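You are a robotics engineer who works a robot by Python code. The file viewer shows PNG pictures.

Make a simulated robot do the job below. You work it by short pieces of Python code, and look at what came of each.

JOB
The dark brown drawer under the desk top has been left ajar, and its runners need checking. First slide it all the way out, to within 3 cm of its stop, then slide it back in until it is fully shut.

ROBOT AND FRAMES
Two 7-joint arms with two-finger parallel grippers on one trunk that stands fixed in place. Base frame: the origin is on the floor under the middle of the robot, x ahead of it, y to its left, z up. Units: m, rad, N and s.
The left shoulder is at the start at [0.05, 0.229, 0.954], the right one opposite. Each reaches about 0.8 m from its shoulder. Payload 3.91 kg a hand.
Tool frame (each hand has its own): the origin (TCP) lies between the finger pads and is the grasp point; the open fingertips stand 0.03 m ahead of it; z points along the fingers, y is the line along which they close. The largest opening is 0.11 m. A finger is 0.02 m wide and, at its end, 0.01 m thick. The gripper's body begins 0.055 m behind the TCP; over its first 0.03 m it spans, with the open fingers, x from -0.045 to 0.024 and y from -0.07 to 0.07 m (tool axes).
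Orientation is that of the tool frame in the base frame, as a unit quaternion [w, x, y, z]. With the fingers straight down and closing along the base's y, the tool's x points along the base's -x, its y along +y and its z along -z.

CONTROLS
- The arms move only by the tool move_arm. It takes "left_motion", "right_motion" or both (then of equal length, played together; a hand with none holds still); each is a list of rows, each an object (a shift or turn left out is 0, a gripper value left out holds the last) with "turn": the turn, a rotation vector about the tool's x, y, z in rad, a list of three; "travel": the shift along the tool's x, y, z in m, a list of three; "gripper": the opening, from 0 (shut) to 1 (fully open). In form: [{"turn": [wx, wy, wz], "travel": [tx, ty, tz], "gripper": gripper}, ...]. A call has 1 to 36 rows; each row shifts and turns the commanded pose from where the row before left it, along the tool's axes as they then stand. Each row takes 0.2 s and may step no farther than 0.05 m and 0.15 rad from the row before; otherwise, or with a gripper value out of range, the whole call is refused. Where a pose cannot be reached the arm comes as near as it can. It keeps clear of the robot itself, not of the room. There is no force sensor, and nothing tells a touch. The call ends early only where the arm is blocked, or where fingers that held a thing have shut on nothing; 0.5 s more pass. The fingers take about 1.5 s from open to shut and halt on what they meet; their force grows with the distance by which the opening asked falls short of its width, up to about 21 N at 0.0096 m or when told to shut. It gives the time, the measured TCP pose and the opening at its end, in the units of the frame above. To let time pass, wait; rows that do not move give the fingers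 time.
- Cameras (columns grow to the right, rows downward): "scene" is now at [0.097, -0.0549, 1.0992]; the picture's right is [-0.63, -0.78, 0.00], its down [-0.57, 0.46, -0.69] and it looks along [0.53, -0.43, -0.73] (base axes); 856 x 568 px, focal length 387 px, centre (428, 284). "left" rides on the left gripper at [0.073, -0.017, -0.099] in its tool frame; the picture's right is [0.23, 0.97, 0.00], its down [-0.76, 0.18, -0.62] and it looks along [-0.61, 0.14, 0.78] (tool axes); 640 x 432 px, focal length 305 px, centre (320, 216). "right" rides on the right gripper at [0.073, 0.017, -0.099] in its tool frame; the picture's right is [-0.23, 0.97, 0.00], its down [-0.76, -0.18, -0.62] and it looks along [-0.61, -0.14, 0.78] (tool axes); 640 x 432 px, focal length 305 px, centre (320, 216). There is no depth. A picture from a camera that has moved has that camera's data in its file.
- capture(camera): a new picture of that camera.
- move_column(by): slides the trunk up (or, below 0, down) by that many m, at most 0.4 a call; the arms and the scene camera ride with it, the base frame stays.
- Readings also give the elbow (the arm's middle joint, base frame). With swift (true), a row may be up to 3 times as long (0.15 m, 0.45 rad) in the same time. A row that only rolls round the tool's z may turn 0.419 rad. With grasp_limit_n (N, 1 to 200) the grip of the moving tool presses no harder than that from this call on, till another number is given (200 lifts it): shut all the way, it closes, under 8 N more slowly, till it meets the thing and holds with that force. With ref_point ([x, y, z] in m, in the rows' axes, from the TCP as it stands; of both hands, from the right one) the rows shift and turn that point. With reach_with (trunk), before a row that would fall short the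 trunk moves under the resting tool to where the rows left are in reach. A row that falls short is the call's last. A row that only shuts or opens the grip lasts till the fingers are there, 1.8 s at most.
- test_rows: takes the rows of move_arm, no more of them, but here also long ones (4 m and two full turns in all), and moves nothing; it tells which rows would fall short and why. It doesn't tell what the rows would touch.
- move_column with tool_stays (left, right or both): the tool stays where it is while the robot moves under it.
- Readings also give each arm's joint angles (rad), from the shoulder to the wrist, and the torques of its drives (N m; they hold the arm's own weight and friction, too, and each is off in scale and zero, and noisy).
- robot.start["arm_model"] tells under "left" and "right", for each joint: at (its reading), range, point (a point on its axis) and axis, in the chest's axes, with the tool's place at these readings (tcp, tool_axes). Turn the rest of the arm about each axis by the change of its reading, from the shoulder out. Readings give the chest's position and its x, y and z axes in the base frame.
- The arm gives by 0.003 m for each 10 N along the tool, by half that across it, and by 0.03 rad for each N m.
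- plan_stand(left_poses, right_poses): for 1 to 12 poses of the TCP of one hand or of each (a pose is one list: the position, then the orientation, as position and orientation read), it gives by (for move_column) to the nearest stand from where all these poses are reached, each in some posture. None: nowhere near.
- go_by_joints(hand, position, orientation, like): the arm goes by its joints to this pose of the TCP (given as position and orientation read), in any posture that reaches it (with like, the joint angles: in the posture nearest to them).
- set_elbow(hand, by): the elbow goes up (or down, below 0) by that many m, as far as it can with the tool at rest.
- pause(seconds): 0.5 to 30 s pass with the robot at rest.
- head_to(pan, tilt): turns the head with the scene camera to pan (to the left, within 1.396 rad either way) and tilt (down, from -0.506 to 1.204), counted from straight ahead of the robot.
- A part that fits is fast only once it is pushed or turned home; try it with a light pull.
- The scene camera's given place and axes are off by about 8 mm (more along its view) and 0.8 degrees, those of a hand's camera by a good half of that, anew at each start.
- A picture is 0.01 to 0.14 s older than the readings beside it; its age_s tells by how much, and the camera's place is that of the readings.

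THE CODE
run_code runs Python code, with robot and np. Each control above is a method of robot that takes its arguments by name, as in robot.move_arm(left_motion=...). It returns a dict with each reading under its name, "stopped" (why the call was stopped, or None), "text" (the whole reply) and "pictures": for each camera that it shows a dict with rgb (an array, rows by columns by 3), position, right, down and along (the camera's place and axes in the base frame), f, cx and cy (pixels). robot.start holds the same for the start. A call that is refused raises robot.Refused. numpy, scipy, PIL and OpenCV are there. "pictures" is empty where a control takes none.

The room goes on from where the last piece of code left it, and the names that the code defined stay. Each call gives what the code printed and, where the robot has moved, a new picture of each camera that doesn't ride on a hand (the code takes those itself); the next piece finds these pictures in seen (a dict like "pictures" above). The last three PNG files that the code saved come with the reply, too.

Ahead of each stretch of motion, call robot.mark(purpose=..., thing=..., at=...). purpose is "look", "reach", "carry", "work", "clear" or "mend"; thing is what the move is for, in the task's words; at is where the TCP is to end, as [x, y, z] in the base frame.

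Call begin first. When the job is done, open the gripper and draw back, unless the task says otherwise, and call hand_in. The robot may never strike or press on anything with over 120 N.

Request:
begin()

```text
The code runs in /workdir/runs/start0.
time_s: 0.0
left_position: [0.4876, 0.0322, 0.9368]
left_orientation: [0.0, -0.001, 1.0, 0.0]
left_gripper_width: 0.11
left_joint angles: [1.689, 0.188, -1.169, 1.299, 1.574, -2.011, 1.136]
left_joint torques: [14.5, 0.8, 6.13, -0.06, 0.0, -0.04, -0.01]
left_elbow: [0.3583, 0.269, 0.997]
right_position: [0.3175, -0.3993, 0.8864]
right_orientation: [0.0, 0.001, 1.0, 0.001]
right_gripper_width: 0.11
right_joint angles: [0.248, 1.937, -0.04, 2.089, 1.988, -1.58, 0.466]
right_joint torques: [5.11, 8.23, 4.86, -1.97, -0.12, -0.09, -0.02]
right_elbow: [0.041, -0.5175, 1.067]
trunk travel left (down, up): [-0.174, 0.329]
chest position: [0.0004, -0.0012, 0.9541]
chest axes: [[1.0, 0.0002, 0.0], [-0.0002, 1.0, 0.0], [0.0, 0.0, 1.0]]
head pan, tilt: [-0.682, 0.815]
at 0 s; pictures: scene
```

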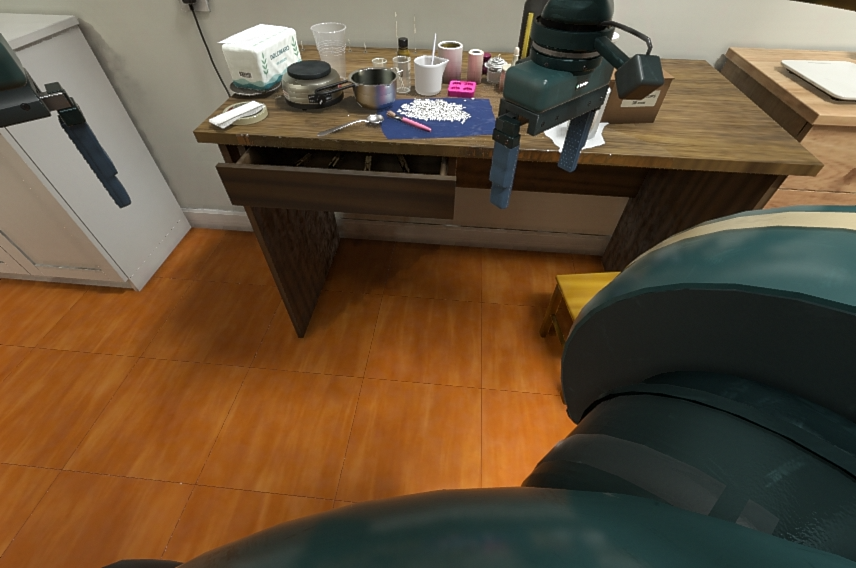

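```python
from PIL import Image
import json
s=robot.start
print(s.keys())
print(s['arm_model'])
P={}
for c in ['scene','left','right']:
    r=robot.capture(camera=c)
    p=r['pictures'][c];P[c]=p
    print({k:v for k,v in p.items() if k!='rgb'})
Image.fromarray(P['scene']['rgb'][100:260,180:520]).resize((1360,640),Image.LANCZOS).save('a.png')
Image.fromarray(P['left']['rgb']).save('l.png')
Image.fromarray(P['right']['rgb']).save('r.png')
```

```text
dict_keys(['stopped', 'text', 'time_s', 'left_position', 'left_orientation', 'left_gripper_width', 'left_joint angles', 'left_joint torques', 'left_elbow', 'right_position', 'right_orientation', 'right_gripper_width', 'right_joint angles', 'right_joint torques', 'right_elbow', 'trunk travel left (down, up)', 'chest position', 'chest axes', 'head pan, tilt', 'pictures', 'arm_model'])
{'left': {'at': [1.68983, 0.18902, -1.16902, 1.29922, 1.57376, -2.0101, 1.13656], 'range': [[-1.15192, 2.96706], [-0.40143, 2.56563], [-2.56563, 2.56563], [0.03491, 2.51327], [-2.86234, 2.86234], [-2.00713, 2.00713], [-3.00197, 3.00197]], 'point': [[0.05, 0.1646, 0.0], [0.05, 0.229, 0.0], [0.1407, 0.2465, 0.0108], [0.3548, 0.2691, 0.0443], [0.4097, 0.1989, 0.0852], [0.4876, 0.0315, 0.1719], [0.4876, 0.0315, 0.1169]], 'axis': [[0.0, -1.0, 0.0], [-0.1188, 0.0, 0.9929], [-0.9752, -0.1878, -0.1166], [0.1822, -0.384, -0.9052], [-0.3823, 0.8205, -0.4251], [-0.9064, -0.4223, 0.0001], [0.0002, -0.0002, 1.0]], 'slides': [False, False, False, False, False, False, False], 'tcp': [0.4876, 0.0315, -0.0181], 'tool_axes': [[-1.0, -0.0018, 0.0002], [-0.0018, 1.0, 0.0002], [-0.0002, 0.0002, -1.0]]}, 'right': {'at': [0.24801, 1.93732, -0.04049, 2.08846, 1.98776, -1.58022, 0.46635], 'range': [[-1.15192, 2.96706], [-0.40143, 2.56563], [-2.56563, 2.56563], [0.03491,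 2.51327], [-2.86234, 2.86234], [-2.00713, 2.00713], [-3.00197, 3.00197]], 'point': [[0.05, -0.1646, 0.0], [0.05, -0.229, 0.0], [0.0418, -0.3158, 0.0323], [0.0423, -0.5187, 0.1119], [0.1362, -0.4919, 0.1209], [0.3184, -0.4002, 0.1228], [0.3184, -0.4002, 0.0678]], 'axis': [[0.0, -1.0, 0.0], [-0.9694, 0.0, -0.2454], [-0.088, -0.9336, 0.3475], [-0.1897, 0.3581, 0.9142], [0.8933, 0.4494, 0.0093], [0.4494, -0.8933, 0.0002], [0.0, -0.0002, -1.0]], 'slides': [False, False, False, False, False, False, False], 'tcp': [0.3184, -0.4003, -0.0672], 'tool_axes': [[-1.0, 0.0003, 0.0], [0.0003, 1.0, -0.0002], [0.0, -0.0002, -1.0]]}}
{'position': array([ 0.097 , -0.0549,  1.0992]), 'right': array([-0.6299, -0.7766,  0.    ]), 'down': array([-0.5654,  0.4586, -0.6855]), 'along': array([ 0.5324, -0.4318, -0.7281]), 'f': 386.9, 'cx': 428.0, 'cy': 284.0, 'age_s': 0.036}
{'position': array([0.4147, 0.0155, 1.0341]), 'right': array([-0.2297,  0.9733, -0.0012]), 'down': array([0.7614, 0.1805, 0.6226]), 'along': array([ 0.6062,  0.1421, -0.7825]), 'f': 305.2, 'cx': 320.0, 'cy': 216.0, 'age_s': 0.036}
{'position': array([ 0.2447, -0.3822,  0.9859]), 'right': array([ 2.280e-01,  9.736e-01, -2.000e-04]), 'down': array([ 0.7623, -0.1783,  0.6223]), 'along': array([ 0.6058, -0.142 , -0.7828]), 'f': 305.2, 'cx': 320.0, 'cy': 216.0, 'age_s': 0.013}
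at 0 s; pictures: a.png, l.png, r.png
```

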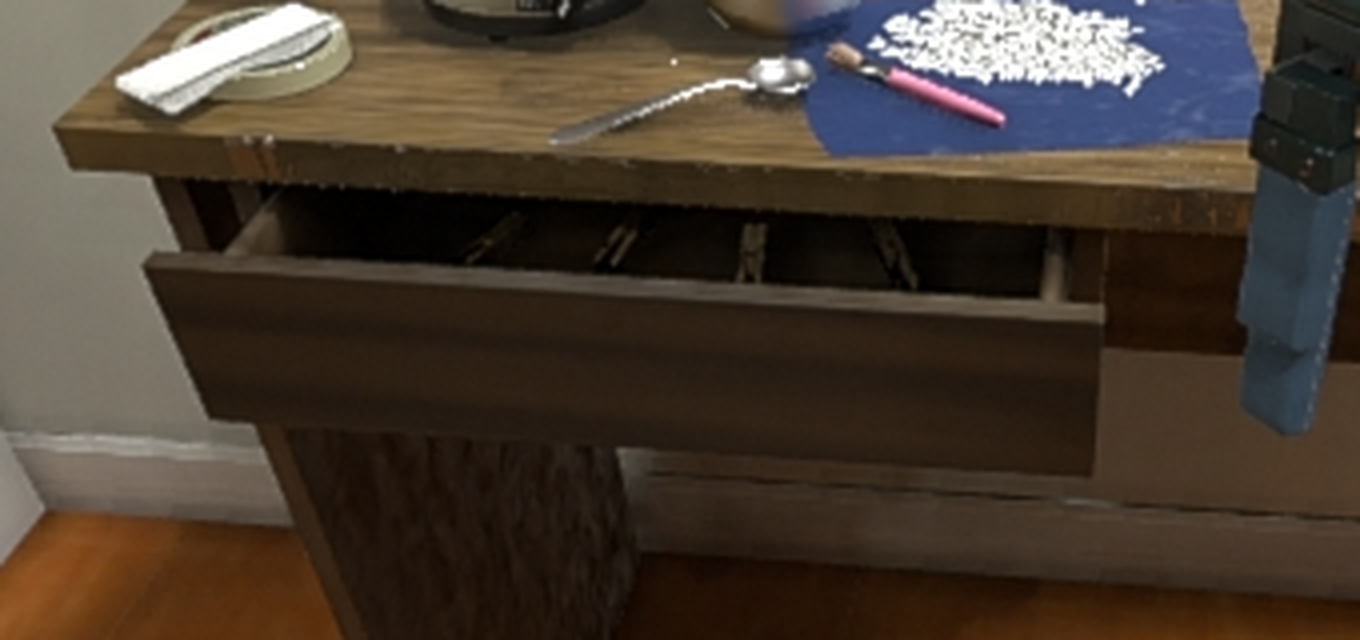

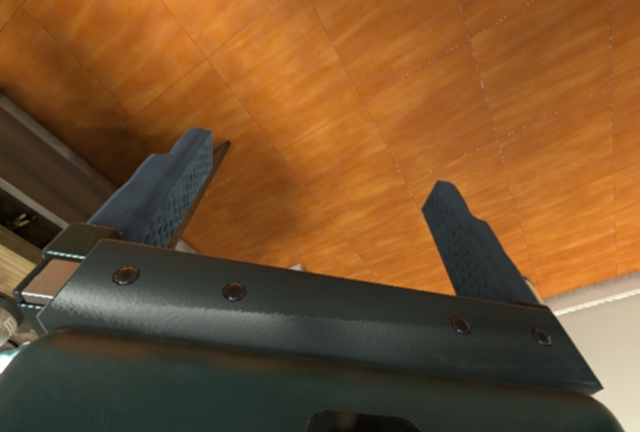

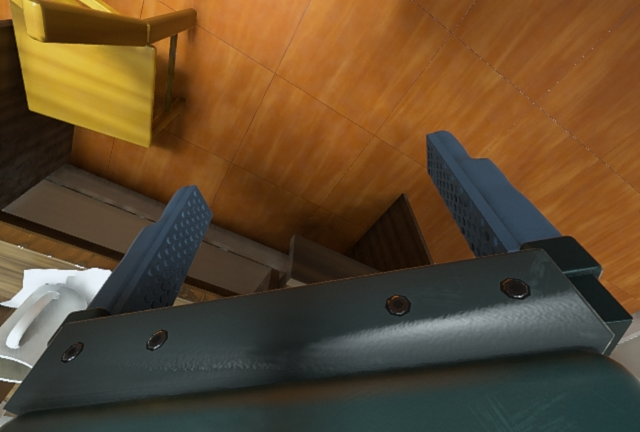

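```python
def ray(p,u,v):
    d=p['along']+p['right']*(u-p['cx'])/p['f']+p['down']*(v-p['cy'])/p['f'];return d/np.linalg.norm(d)
def atz(p,u,v,z):
    d=ray(p,u,v);return p['position']+d*(z-p['position'][2])/d[2]
def proj(p,X):
    d=np.array(X)-p['position'];z=d@p['along'];return np.array([p['cx']+p['f']*(d@p['right'])/z,p['cy']+p['f']*(d@p['down'])/z])
def tri(obs):
    A=np.zeros((3,3));b=np.zeros(3)
    for p,u,v in obs:
        d=ray(p,u,v);M=np.eye(3)-np.outer(d,d);A+=M;b+=M@p['position']
    X=np.linalg.solve(A,b);return X,[np.round(proj(p,X)-[u,v],1) for p,u,v in obs]
def crop(p,box,k,name,g=1.0):
    a=p['rgb'][box[1]:box[3],box[0]:box[2]].astype(float)/255
    Image.fromarray((a**g*255).astype('uint8')).resize(((box[2]-box[0])*k,(box[3]-box[1])*k),Image.BICUBIC).save(name)
np.set_printoptions(precision=4,suppress=True)
S=P['scene']
print('leg front',atz(S,301,337,0),'leg back',atz(S,339,240,0))
print(atz(P['right'],404,193,0),atz(P['left'],228,141,0))
print('wall',atz(S,192,228,0),atz(S,600,254,0))
for z in [.6,.65,.7,.75]:
    print(z,[atz(S,*q,z)[:2] for q in [(216.5,166),(455.5,180),(193.5,132),(823,164),(218,144)]])
crop(S,(185,110,305,230),8,'a.png',.6)
crop(S,(400,130,520,230),8,'b.png',.6)
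crop(P['left'],(0,70,160,330),4,'l.png',.6)
```

```text
leg front [ 0.9819 -0.2074  0.    ] leg back [ 1.3508 -0.5711  0.    ]
[ 0.9708 -0.2166  0.    ] [ 0.9547 -0.2009  0.    ]
wall [ 1.8422 -0.0977  0.    ] [ 0.5794 -1.3783  0.    ]
0.6 [array([ 1.1061, -0.1964]), array([ 0.6841, -0.6151]), array([ 1.3334, -0.2086]), array([ 0.1596, -1.3786]), array([ 1.2189, -0.2382])]
0.65 [array([ 1.005 , -0.1822]), array([ 0.6253, -0.559 ]), array([ 1.2096, -0.1932]), array([ 0.1534, -1.246 ]), array([ 1.1065, -0.2198])]
0.7 [array([ 0.9039, -0.1681]), array([ 0.5665, -0.5029]), array([ 1.0857, -0.1778]), array([ 0.1471, -1.1134]), array([ 0.9942, -0.2014])]
0.75 [array([ 0.8029, -0.1539]), array([ 0.5077, -0.4468]), array([ 0.9619, -0.1624]), array([ 0.1408, -0.9809]), array([ 0.8818, -0.1831])]
at 0 s; pictures: a.png, b.png, l.png
```

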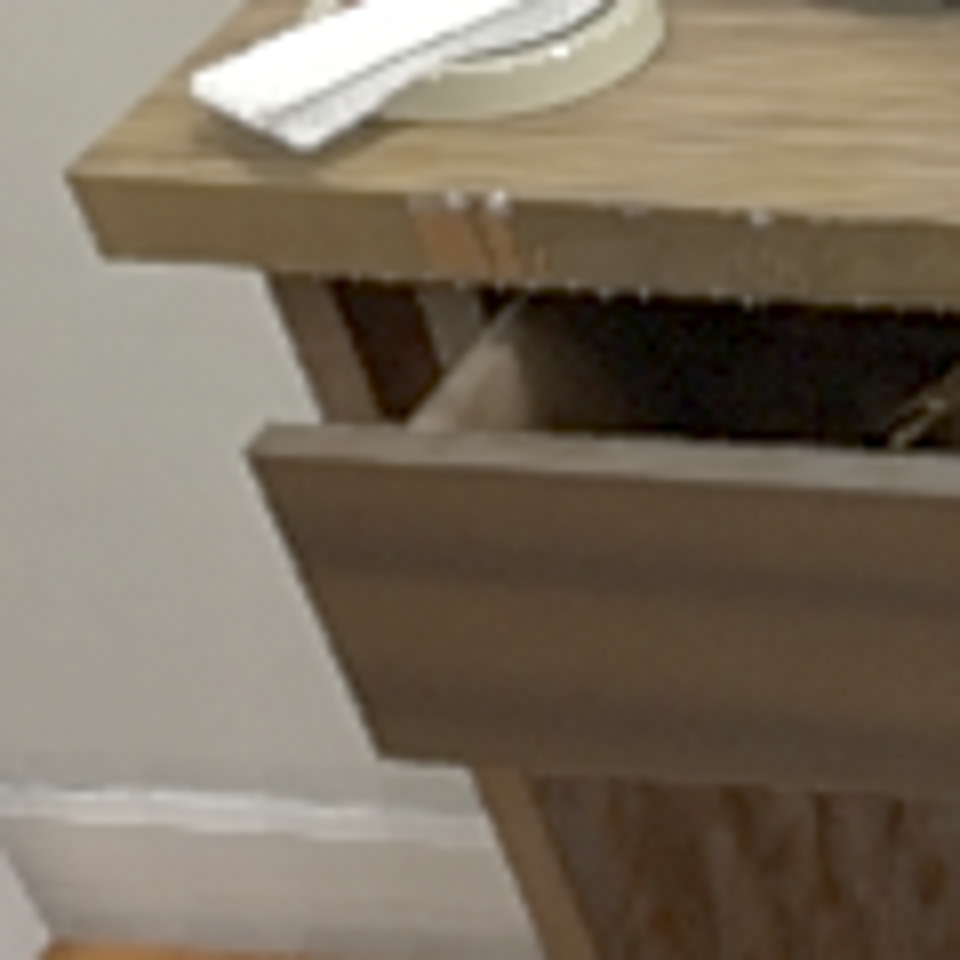

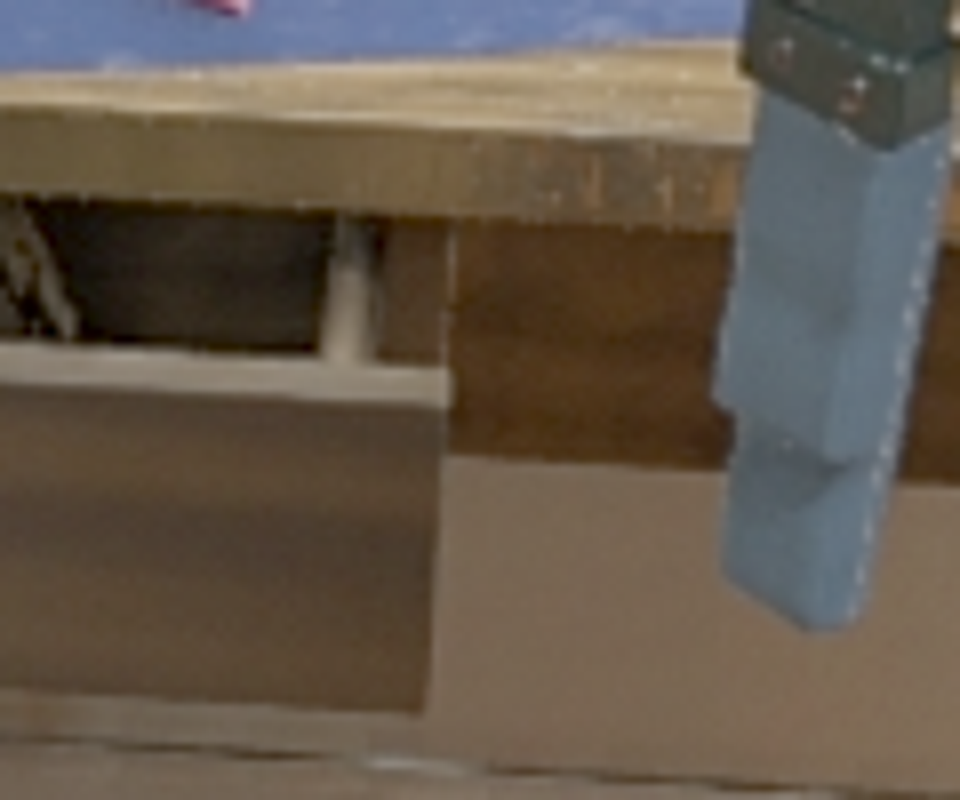

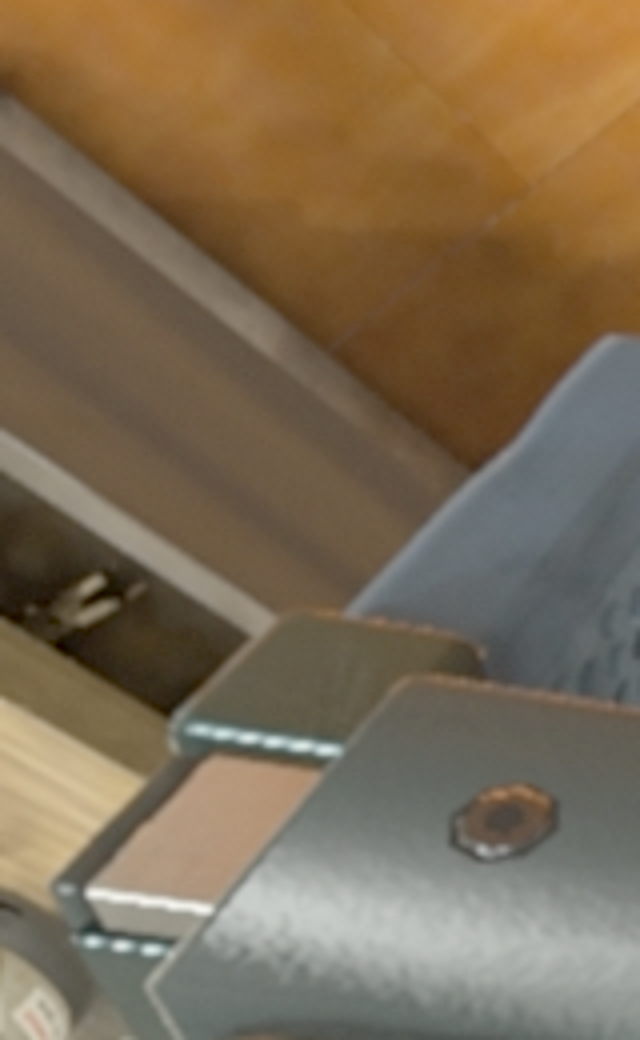

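```python
from scipy.spatial.transform import Rotation as Ro, Slerp
a=atz(S,216,166.5,.7);b=atz(S,456,180.7,.7)
e=(a-b)/np.linalg.norm(a-b);print(e)
a=atz(S,193.3,132,.75);b=atz(S,823,164,.75);print((a-b)/np.linalg.norm(a-b))
n=np.array([e[1],-e[0],0]);Z=np.array([0,0,1.])
def W(ee,nn,z): return ee*e+nn*n+z*Z
def D(X): X=np.array(X);return np.array([X@e,X@n,X[2]])
def atn(p,u,v,nn):
    d=ray(p,u,v);return p['position']+d*(nn-p['position']@n)/(d@n)
print(D(atz(S,216,166.5,.7)),D(atz(S,456,180.7,.7)),D(atz(S,456,176,.7)))
print(D(atn(S,232.5,204.5,.755)),D(atn(S,453,219,.755)))
def q2R(q): return Ro.from_quat([q[1],q[2],q[3],q[0]]).as_matrix()
def R2q(R): q=Ro.from_matrix(R).as_quat();return [q[3],q[0],q[1],q[2]]
def Rp(te,tn=0):
    R=np.column_stack([-e,-n,-Z])
    # te: lean of fingers toward +e ; tn: toward +n
    R=Ro.from_rotvec(np.cross(-Z,e)*np.radians(te)).as_matrix()@R
    return Ro.from_rotvec(np.cross(-Z,n)*np.radians(tn)).as_matrix()@R
print(np.linalg.det(Rp(0)),Rp(20))
def rows_from(p0,R0,poses,grips=None):
    rows=[];p=np.array(p0);R=R0
    for i,(p1,R1) in enumerate(poses):
        r={'travel':(R.T@(p1-p)).tolist(),'turn':Ro.from_matrix(R.T@R1).as_rotvec().tolist()}
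        if grips is not None and grips[i] is not None:r['gripper']=float(grips[i])
        rows.append(r);p=p1;R=R1
    return rows
p0=np.array(s['right_position']);R0=q2R(s['right_orientation'])
for ee in [.12,.16,.2,.28]:
  for te in [0,15,30]:
    r=robot.test_rows(right_motion=rows_from(p0,R0,[(W(ee,.765,.83),Rp(te)),(W(ee,.765,.705),Rp(te)),(W(ee,.45,.705),Rp(te))]))
    print(ee,te,r['text'])
```

```text
[0.7105 0.7037 0.    ]
[0.7082 0.706  0.    ]
[0.524  0.7536 0.7   ] [0.0475 0.7536 0.7   ] [0.0485 0.7702 0.7   ]
[0.5256 0.755  0.6086] [0.049  0.755  0.6091]
1.0 [[-0.6676 -0.7037  0.243 ]
 [-0.6613  0.7105  0.2407]
 [-0.342   0.     -0.9397]]
0.12 0 right hand would fall short: row 1, 2, 3 (row 1: joint 1, 2 at its end (1 is at the shoulder); short by 0.033 m and 0.087 rad; another posture of the arm reaches the last pose; with reach_with the robot looks for a place from which the rows are in reach)
0.12 15 right hand would fall short: row 1, 2, 3 (row 1: joint 1, 2 at its end (1 is at the shoulder); short by 0.009 m and 0.017 rad; another posture of the arm reaches the last pose; with reach_with the robot looks for a place from which the rows are in reach)
0.12 30 right hand would fall short: row 2, 3 (row 2: joint 1, 5 at its end (1 is at the shoulder); short by 0.115 m and 0.0 rad; another posture of the arm reaches the last pose; with reach_with the robot looks for a place from which the rows are in reach)
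0.16 0 right hand would fall short: row 1, 2, 3 (row 1: joint 1, 2 at its end (1 is at the shoulder); short by 0.057 m and 0.122 rad; another posture of the arm reaches the last pose; with reach_with the robot looks for a place from which the rows are in reach)
0.16 15 right hand would fall short: row 1, 2, 3 (row 1: joint 1, 2 at its end (1 is at the shoulder); short by 0.03 m and 0.07 rad; another posture of the arm reaches the last pose; with reach_with the robot looks for a place from which the rows are in reach)
0.16 30 right hand would fall short: row 1, 2, 3 (row 1: joint 1, 5 at its end (1 is at the shoulder); short by 0.014 m and 0.035 rad; another posture of the arm reaches the last pose; with reach_with the robot looks for a place from which the rows are in reach)
0.2 0 right hand would fall short: row 1, 2, 3 (row 1: joint 1, 2 at its end (1 is at the shoulder); short by 0.082 m and 0.175 rad; another posture of the arm reaches the last pose; with reach_with the robot looks for a place from which the rows are in reach)
0.2 15 right hand would fall short: row 1, 2, 3 (row 1: joint 1, 2 at its end (1 is at the shoulder); short by 0.054 m and 0.122 rad; another posture of the arm reaches the last pose; with reach_with the robot looks for a place from which the rows are in reach)
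0.2 30 right hand would fall short: row 1, 2, 3 (row 1: joint 1, 2, 5 at its end (1 is at the shoulder); short by 0.029 m and 0.07 rad; another posture of the arm reaches the last pose; with reach_with the robot looks for a place from which the rows are in reach)
0.28 0 right hand would fall short: row 1, 2, 3 (row 1: joint 1, 2 at its end (1 is at the shoulder); short by 0.141 m and 0.262 rad; another posture of the arm reaches the last pose; with reach_with the robot looks for a place from which the rows are in reach)
0.28 15 right hand would fall short: row 1, 2, 3 (row 1: joint 1, 2 at its end (1 is at the shoulder); short by 0.112 m and 0.209 rad; another posture of the arm reaches the last pose; with reach_with the robot looks for a place from which the rows are in reach)
0.28 30 right hand would fall short: row 1, 2, 3 (row 1: joint 1, 2 at its end (1 is at the shoulder); short by 0.08 m and 0.175 rad; another posture of the arm reaches the last pose; with reach_with the robot looks for a place from which the rows are in reach)
at 0 s; pictures: scene
```

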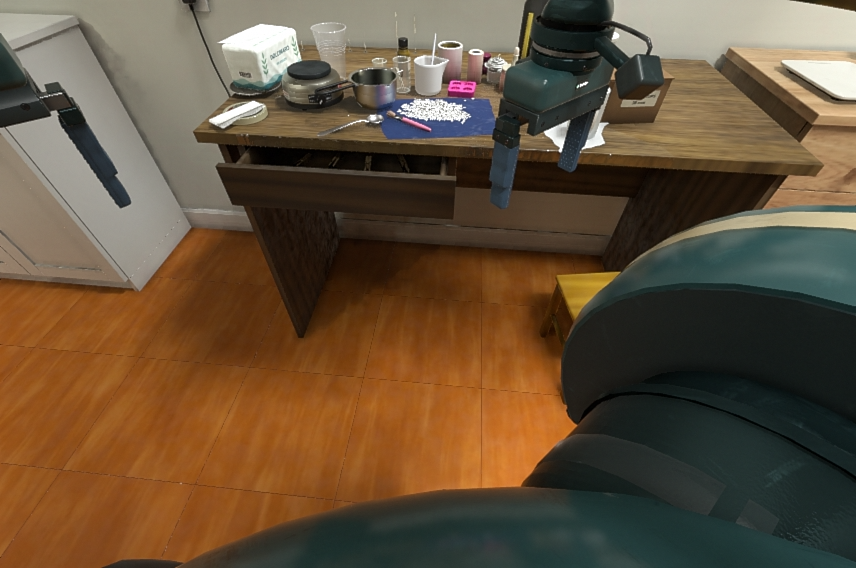

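```python
from scipy.optimize import least_squares
M=s['arm_model']['right'];rng=np.array(M['range']);chest=np.array(s['chest position'])
def fk(q,full=False):
    R=np.eye(3);t=np.zeros(3);pts=[];ax=[]
    for i in range(7):
        a=np.array(M['axis'][i]);a/=np.linalg.norm(a);c=np.array(M['point'][i])
        pts.append(R@c+t+chest);ax.append(R@a)
        Ri=Ro.from_rotvec(a*(q[i]-M['at'][i])).as_matrix()
        t=t+R@(c-Ri@c);R=R@Ri
    p=R@np.array(M['tcp'])+t+chest;Rt=R@np.array(M['tool_axes']).T
    return (p,Rt,np.array(pts),np.array(ax)) if full else (p,Rt)
def ik(p,R,q0,elz=None):
    def f(q):
        pp,RR,pts,ax=fk(q,True)
        r=list(pp-p)+list(.3*Ro.from_matrix(RR@R.T).as_rotvec())+list(.001*(q-q0))
        if elz is not None:r.append(.05*(pts[3][2]-elz))
        return r
    o=least_squares(f,np.clip(q0,rng[:,0]+.03,rng[:,1]-.03),bounds=(rng[:,0]+.02,rng[:,1]-.02))
    return o.x,np.linalg.norm(o.fun[:6])
def Rh(tn,te=0):
    R=np.column_stack([-n,e,-Z])
    R=Ro.from_rotvec(np.cross(-Z,e)*np.radians(te)).as_matrix()@R
    return Ro.from_rotvec(np.cross(-Z,n)*np.radians(tn)).as_matrix()@R
print(np.linalg.det(Rh(0)))
qs=np.array(s['right_joint angles'])
for ee,te in [(.14,0),(.18,10),(.22,20)]:
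  q=np.array([1.0,.7,-1.,.8,1.5,-1.,.4])
  print(ee,te)
  for nn,z,tn in [(.72,.82,25),(.78,.70,25),(.6,.7,25),(.45,.7,25),(.40,.76,40),(.38,.67,60),(.6,.67,60),(.79,.67,60)]:
    q,err=ik(W(ee,nn,z),Rh(tn,te),q,elz=.88)
    print(nn,z,tn,q.round(2),round(err,4),fk(q,True)[2][3].round(2))
```

```text
1.0
0.14 0
0.72 0.82 25 [ 1.21  0.74 -0.78  1.26  0.72 -1.76  1.  ] 0.0 [ 0.28 -0.43  0.88]
0.78 0.7 25 [ 1.23  0.68 -1.1   0.84  0.86 -1.31  0.94] 0.0 [ 0.29 -0.41  0.88]
0.6 0.7 25 [ 1.16  0.93 -1.29  1.74  0.89 -1.56  1.57] 0.0 [ 0.24 -0.47  0.88]
0.45 0.7 25 [ 1.22  0.84 -1.46  2.15  0.9  -1.78  2.05] 0.0 [ 0.26 -0.45  0.88]
0.4 0.76 40 [ 1.56  0.63 -1.75  2.31  0.99 -1.99  2.42] 0.0003 [ 0.31 -0.4   0.95]
0.38 0.67 60 [ 1.58  0.18 -2.31  2.14  0.88 -1.99  2.92] 0.0002 [ 0.36 -0.27  0.94]
0.6 0.67 60 [ 1.27  0.83 -1.82  1.83  0.26 -1.63  2.06] 0.0 [ 0.26 -0.45  0.88]
0.79 0.67 60 [ 1.27  0.77 -1.69  1.13  0.33 -1.05  1.75] 0.0 [ 0.28 -0.43  0.88]
0.18 10
0.72 0.82 25 [ 1.21  0.71 -0.78  1.23  0.8  -1.6   1.  ] 0.0 [ 0.28 -0.42  0.88]
0.78 0.7 25 [ 1.23  0.65 -1.1   0.8   0.96 -1.16  0.89] 0.0 [ 0.3  -0.4   0.88]
0.6 0.7 25 [ 1.17  0.91 -1.3   1.71  0.89 -1.38  1.57] 0.0 [ 0.24 -0.46  0.88]
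0.45 0.7 25 [ 1.23  0.82 -1.48  2.12  0.82 -1.61  2.04] 0.0 [ 0.26 -0.44  0.88]
0.4 0.76 40 [ 1.34  0.63 -1.54  2.29  0.73 -1.99  2.23] 0.0001 [ 0.31 -0.4   0.89]
0.38 0.67 60 [ 1.5   0.24 -2.23  2.12  0.61 -1.99  2.74] 0.0002 [ 0.35 -0.29  0.92]
0.6 0.67 60 [ 1.28  0.81 -1.82  1.8   0.19 -1.46  2.06] 0.0 [ 0.27 -0.44  0.88]
0.79 0.67 60 [ 1.27  0.74 -1.71  1.09  0.31 -0.86  1.77] 0.0 [ 0.28 -0.42  0.88]
0.22 20
0.72 0.82 25 [ 1.22  0.69 -0.8   1.19  0.89 -1.43  0.99] 0.0 [ 0.29 -0.42  0.88]
0.78 0.7 25 [ 1.24  0.6  -1.1   0.71  1.1  -1.    0.79] 0.0 [ 0.31 -0.39  0.88]
0.6 0.7 25 [ 1.19  0.88 -1.34  1.67  0.89 -1.18  1.57] 0.0 [ 0.25 -0.46  0.88]
0.45 0.7 25 [ 1.24  0.8  -1.5   2.08  0.74 -1.43  2.04] 0.0 [ 0.27 -0.44  0.88]
0.4 0.76 40 [ 1.28  0.62 -1.5   2.25  0.57 -1.84  2.14] 0.0 [ 0.3  -0.39  0.88]
0.38 0.67 60 [ 1.35  0.34 -2.08  2.08  0.27 -1.94  2.48] 0.0 [ 0.34 -0.32  0.88]
0.6 0.67 60 [ 1.28  0.79 -1.82  1.75  0.11 -1.28  2.07] 0.0 [ 0.27 -0.44  0.88]
0.79 0.67 60 [ 1.29  0.69 -1.75  1.    0.27 -0.65  1.82] 0.0 [ 0.29 -0.41  0.88]
at 0 s; pictures: none, as the robot has not moved
```

```python
EE=.15
ph=W(EE,.69,.79);Rhov=Rh(25,5)
qh,err=ik(ph,Rhov,np.array([1.2,.75,-.8,1.26,.72,-1.7,1.]),elz=.89);print(qh,err)
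for t in np.linspace(0,1,9):
    p,R,pts,_=fk(qs+(qh-qs)*t,True);print(round(t,2),D(p),D(R[:,2]),D(pts[3]))
r=robot.test_rows(right_motion=rows_from(p0,R0,[(ph,Rhov),(W(EE,.78,.70),Rhov),(W(EE,.45,.70),Rhov),(W(EE,.40,.76),Rh(35,5)),(W(EE,.40,.67),Rh(40,5)),(W(EE,.79,.67),Rh(60,5))]));print(r['text'])
```

```text
[ 1.2112  0.8582 -0.9855  1.4334  0.9056 -1.6016  1.1822] 2.919090700193474e-06
0.0 [-0.0559  0.5094  0.8869] [ 0.0004  0.     -1.    ] [-0.3355  0.3995  1.0659]
0.12 [-0.0599  0.5485  0.8718] [ 0.0808  0.0411 -0.9959] [-0.3433  0.4097  1.0247]
0.25 [-0.0568  0.5829  0.8509] [ 0.1353  0.0759 -0.9879] [-0.3398  0.4225  0.9847]
0.38 [-0.0441  0.6123  0.8271] [ 0.1663  0.1066 -0.9803] [-0.3253  0.4374  0.9486]
0.5 [-0.0208  0.6369  0.8041] [ 0.1766  0.1384 -0.9745] [-0.3008  0.4535  0.9187]
0.62 [0.0124 0.6566 0.7859] [ 0.1694  0.1785 -0.9693] [-0.2678  0.4695  0.8968]
0.75 [0.0537 0.6718 0.7758] [ 0.1484  0.235  -0.9606] [-0.2282  0.484   0.8842]
0.88 [0.1004 0.6829 0.7765] [ 0.1189  0.3147 -0.9417] [-0.1841  0.4955  0.8815]
1.0 [0.15 0.69 0.79] [ 0.0872  0.421  -0.9029] [-0.1376  0.5025  0.8887]
right hand would fall short: row 2, 3, 5, 6 (row 2: joint 1, 2 at its end (1 is at the shoulder); short by 0.044 m and 0.0 rad; another posture of the arm reaches the last pose; with reach_with the robot looks for a place from which the rows are in reach)
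at 0 s; pictures: scene
```

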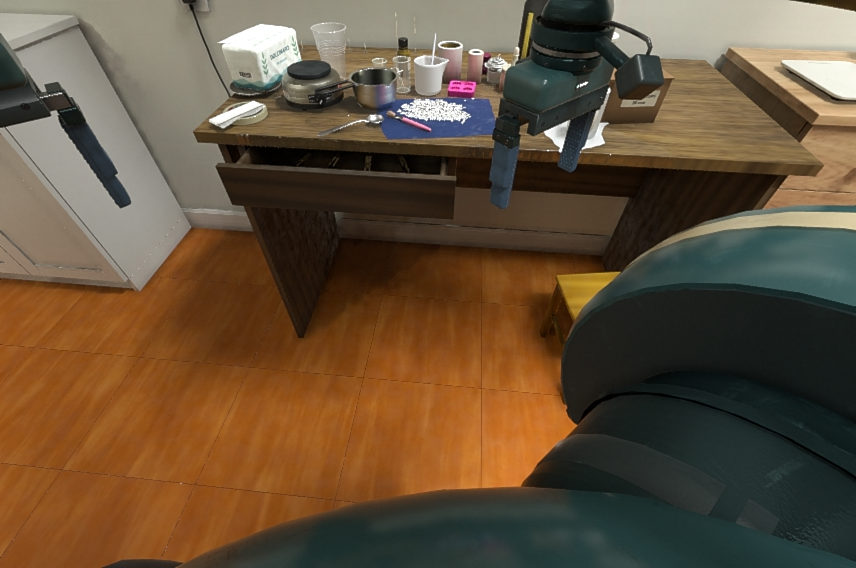

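```python
ph=W(EE,.665,.815);Rhov=Rh(22,0)
qh,err=ik(ph,Rhov,qh,elz=.89);print(qh,err)
robot.mark(purpose='reach',thing='dark brown drawer',at=W(EE,.775,.705).tolist())
r=robot.go_by_joints(hand='right',position=ph.tolist(),orientation=R2q(Rhov),like=qh.tolist())
print(r['text'])
def cap(c): return robot.capture(camera=c)['pictures'][c]
H1=cap('right');S1=cap('scene')
crop(H1,(0,0,640,432),2,'r.png',.7)
```

```text
[ 1.2359  0.7961 -0.9206  1.4492  0.8903 -1.8115  1.1968] 1.3270132754703717e-06
time_s: 2.7
left_position: [0.4876, 0.0323, 0.9368]
left_orientation: [0.0, -0.001, 1.0, 0.0]
left_gripper_width: 0.11
left_joint angles: [1.691, 0.188, -1.168, 1.299, 1.574, -2.011, 1.136]
left_joint torques: [14.95, 0.39, 6.3, 0.15, -0.05, 0.01, -0.03]
left_elbow: [0.3583, 0.269, 0.997]
right_position: [0.5747, -0.3669, 0.8155]
right_orientation: [0.175, 0.38, 0.905, -0.076]
right_gripper_width: 0.11
right_joint angles: [1.285, 0.813, -0.997, 1.442, 0.935, -1.785, 1.218]
right_joint torques: [14.21, 1.15, 5.51, 2.03, -0.41, 0.11, -0.02]
right_elbow: [0.2697, -0.4432, 0.8954]
trunk travel left (down, up): [-0.174, 0.329]
chest position: [-0.0006, 0.0003, 0.9536]
chest axes: [[1.0, 0.0001, 0.0], [-0.0001, 1.0, 0.0], [0.0, 0.0, 1.0]]
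head pan, tilt: [-0.682, 0.815]
at 3 s; pictures: scene, r.png
```

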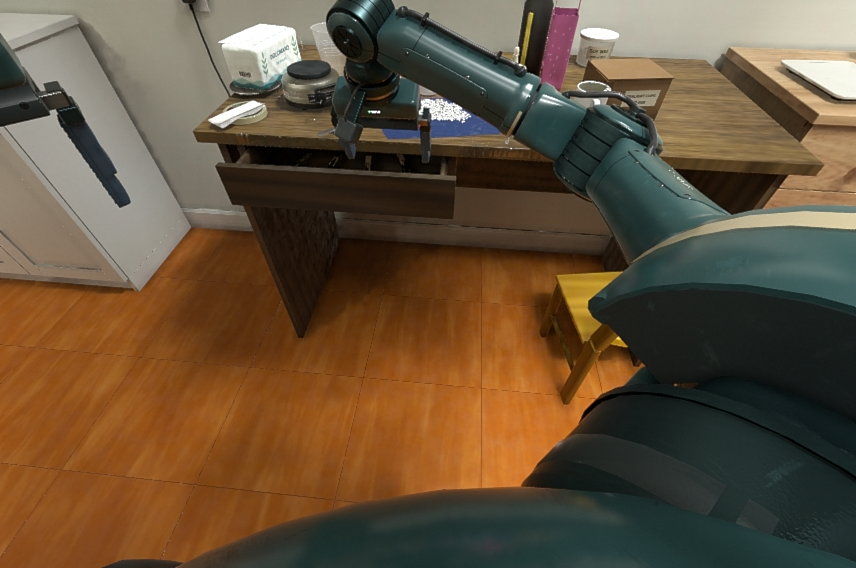

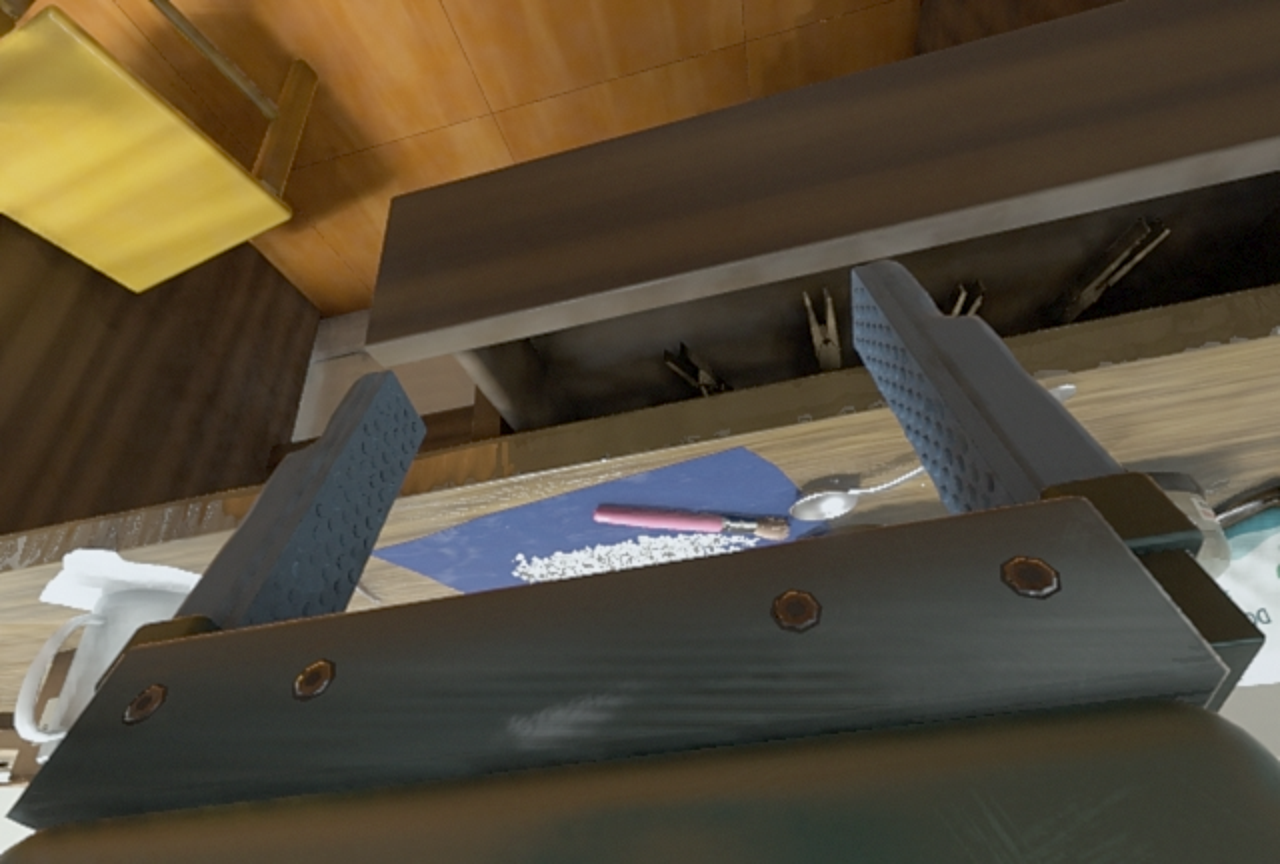

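```python
def T(name,obs):
    X,res=tri(obs);print(name,D(X),res);return X
T('top right front',[(S,456,180.7),(H1,365/2,346/2)])
T('top right back',[(S,456,176),(H1,386/2,367/2)])
T('bot right',[(S,453,219),(H1,392/2,197/2)])
T('cloth corner',[(S,387.5,139),(H1,742/2,447/2)])
T('brush end',[(S,431,130),(H1,595/2,514/2)])
T('spoon',[(S,375.5,119),(H1,822/2,506/2)])
T('stool corner',[(S,556,275),(H1,291/2,213/2),(P['right'],150,146)])
for z in [.69,.7,.71]:
    print(z,[D(atz(H1,u/2,v/2,z))[:2] for u,v in [(365,346),(1280,138),(386,367),(1280,171)]])
for z in [.74,.75,.76]:
    print(z,[D(atz(H1,u/2,v/2,z))[:2] for u,v in [(0,570),(520,475),(1280,336)]],D(atz(S,440,146,z)))
print(D(H1['position']))
def pose(r): return np.array(r['right_position']),q2R(r['right_orientation'])
p,R=pose(r)
for sy in [-1,1]:
  for sx in [-1,1]:
    X=p+R@np.array([.008*sx,.055*sy,.03]);print(sx,sy,proj(H1,X)*2,proj(S1,X))
crop(S1,(330,110,470,200),8,'a.png',.6)
```

```text
top right front [0.045  0.713  0.7299] [array([ 0.9, -2.3]), array([ 0.6, -5.9])]
top right back [0.0461 0.725  0.7317] [array([ 0.8, -2.1]), array([ 0.4, -5.2])]
bot right [0.0448 0.715  0.6449] [array([ 1.7, -2.2]), array([ 1.8, -6.1])]
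cloth corner [0.1713 0.7471 0.7816] [array([ 0.1, -1.4]), array([-0.5, -3.5])]
brush end [0.1015 0.8106 0.7709] [array([-0.1, -0.8]), array([-0.4, -1.7])]
spoon [0.196  0.7744 0.8001] [array([0.3, 0.6]), array([1. , 1.1])]
stool corner [-0.2664  0.9457  0.2917] [array([ 3.3, -1.2]), array([ 1. , -1.6]), array([2.8, 0.8])]
0.69 [array([0.0067, 0.7609]), array([0.3889, 0.756 ]), array([0.0066, 0.7786]), array([0.3998, 0.7739])]
0.7 [array([0.0153, 0.7504]), array([0.3773, 0.7457]), array([0.0152, 0.7671]), array([0.3876, 0.7627])]
0.71 [array([0.0238, 0.7398]), array([0.3657, 0.7354]), array([0.0237, 0.7556]), array([0.3754, 0.7514])]
0.74 [array([-0.2658,  0.8264]), array([0.0606, 0.8221]), array([0.3994, 0.8175])] [0.0836 0.8077 0.74  ]
0.75 [array([-0.2347,  0.8073]), array([0.0683, 0.8034]), array([0.3829, 0.7991])] [0.0821 0.7882 0.75  ]
0.76 [array([-0.2037,  0.7883]), array([0.0761, 0.7846]), array([0.3664, 0.7807])] [0.0806 0.7687 0.76  ]
[0.1686 0.5605 0.8798]
-1 -1 [438.7052 410.1059] [426.87   152.4434]
1 -1 [411.0641 359.2045] [425.8129 160.5436]
-1 1 [869.2105 325.4592] [359.8048 148.9158]
1 1 [869.4171 262.7355] [358.1464 156.8673]
at 3 s; pictures: a.png
```

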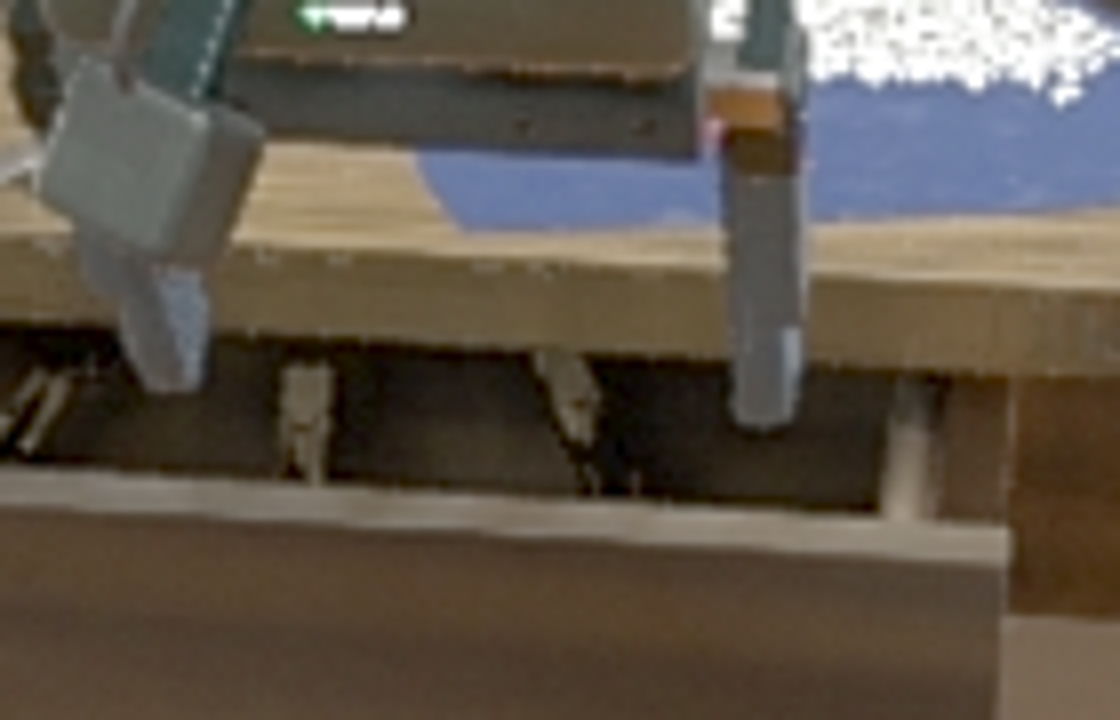

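```python
from PIL import ImageDraw
def sheet(items,name,h=14,k=10,cols=5,g=.6):
    sz=2*h*k;im=Image.new('RGB',(cols*sz,((len(items)+cols-1)//cols)*sz))
    for i,(p,u,v) in enumerate(items):
        u0=int(round(u))-h;v0=int(round(v))-h
        a=Image.fromarray(((p['rgb']/255.)**g*255).astype('uint8')).crop((u0,v0,u0+2*h,v0+2*h)).resize((sz,sz),Image.BICUBIC)
        d=ImageDraw.Draw(a);x=(u-u0)*k;y=(v-v0)*k
        d.ellipse((x-2,y-2,x+2,y+2),fill='red');d.text((3,3),f'{i}: {u},{v}',fill='lime');d.rectangle((0,0,sz-1,sz-1),outline='white')
        im.paste(a,((i%cols)*sz,(i//cols)*sz))
    im.save(name)
H0=P['right'];L0=P['left']
sheet([(S,456,180.7),(S,453,219),(S,387.5,139),(S,431,130),(S,556,275),(S,301,337),(S,501,208),(S,567,171),(S,125,207),(S,482,303),(S,482,389),(S,363,377),(S,383,295),(S,543,337),(S,216,166.5)],'a.png')
sheet([(H1,182.5,173),(H1,196,98.5),(H1,371,223.5),(H1,297.5,257),(H1,145.5,106.5),(H1,246,56),(H1,372,21),(H1,193,183.5),(H1,150,30),(H1,68,146),(H0,150,146),(H0,404,193),(H0,276,73),(H0,376,136),(L0,228,141)],'b.png')
crop(H0,(0,0,640,432),2,'r.png',.7)
```

```text
at 3 s; pictures: a.png, b.png, r.png
```

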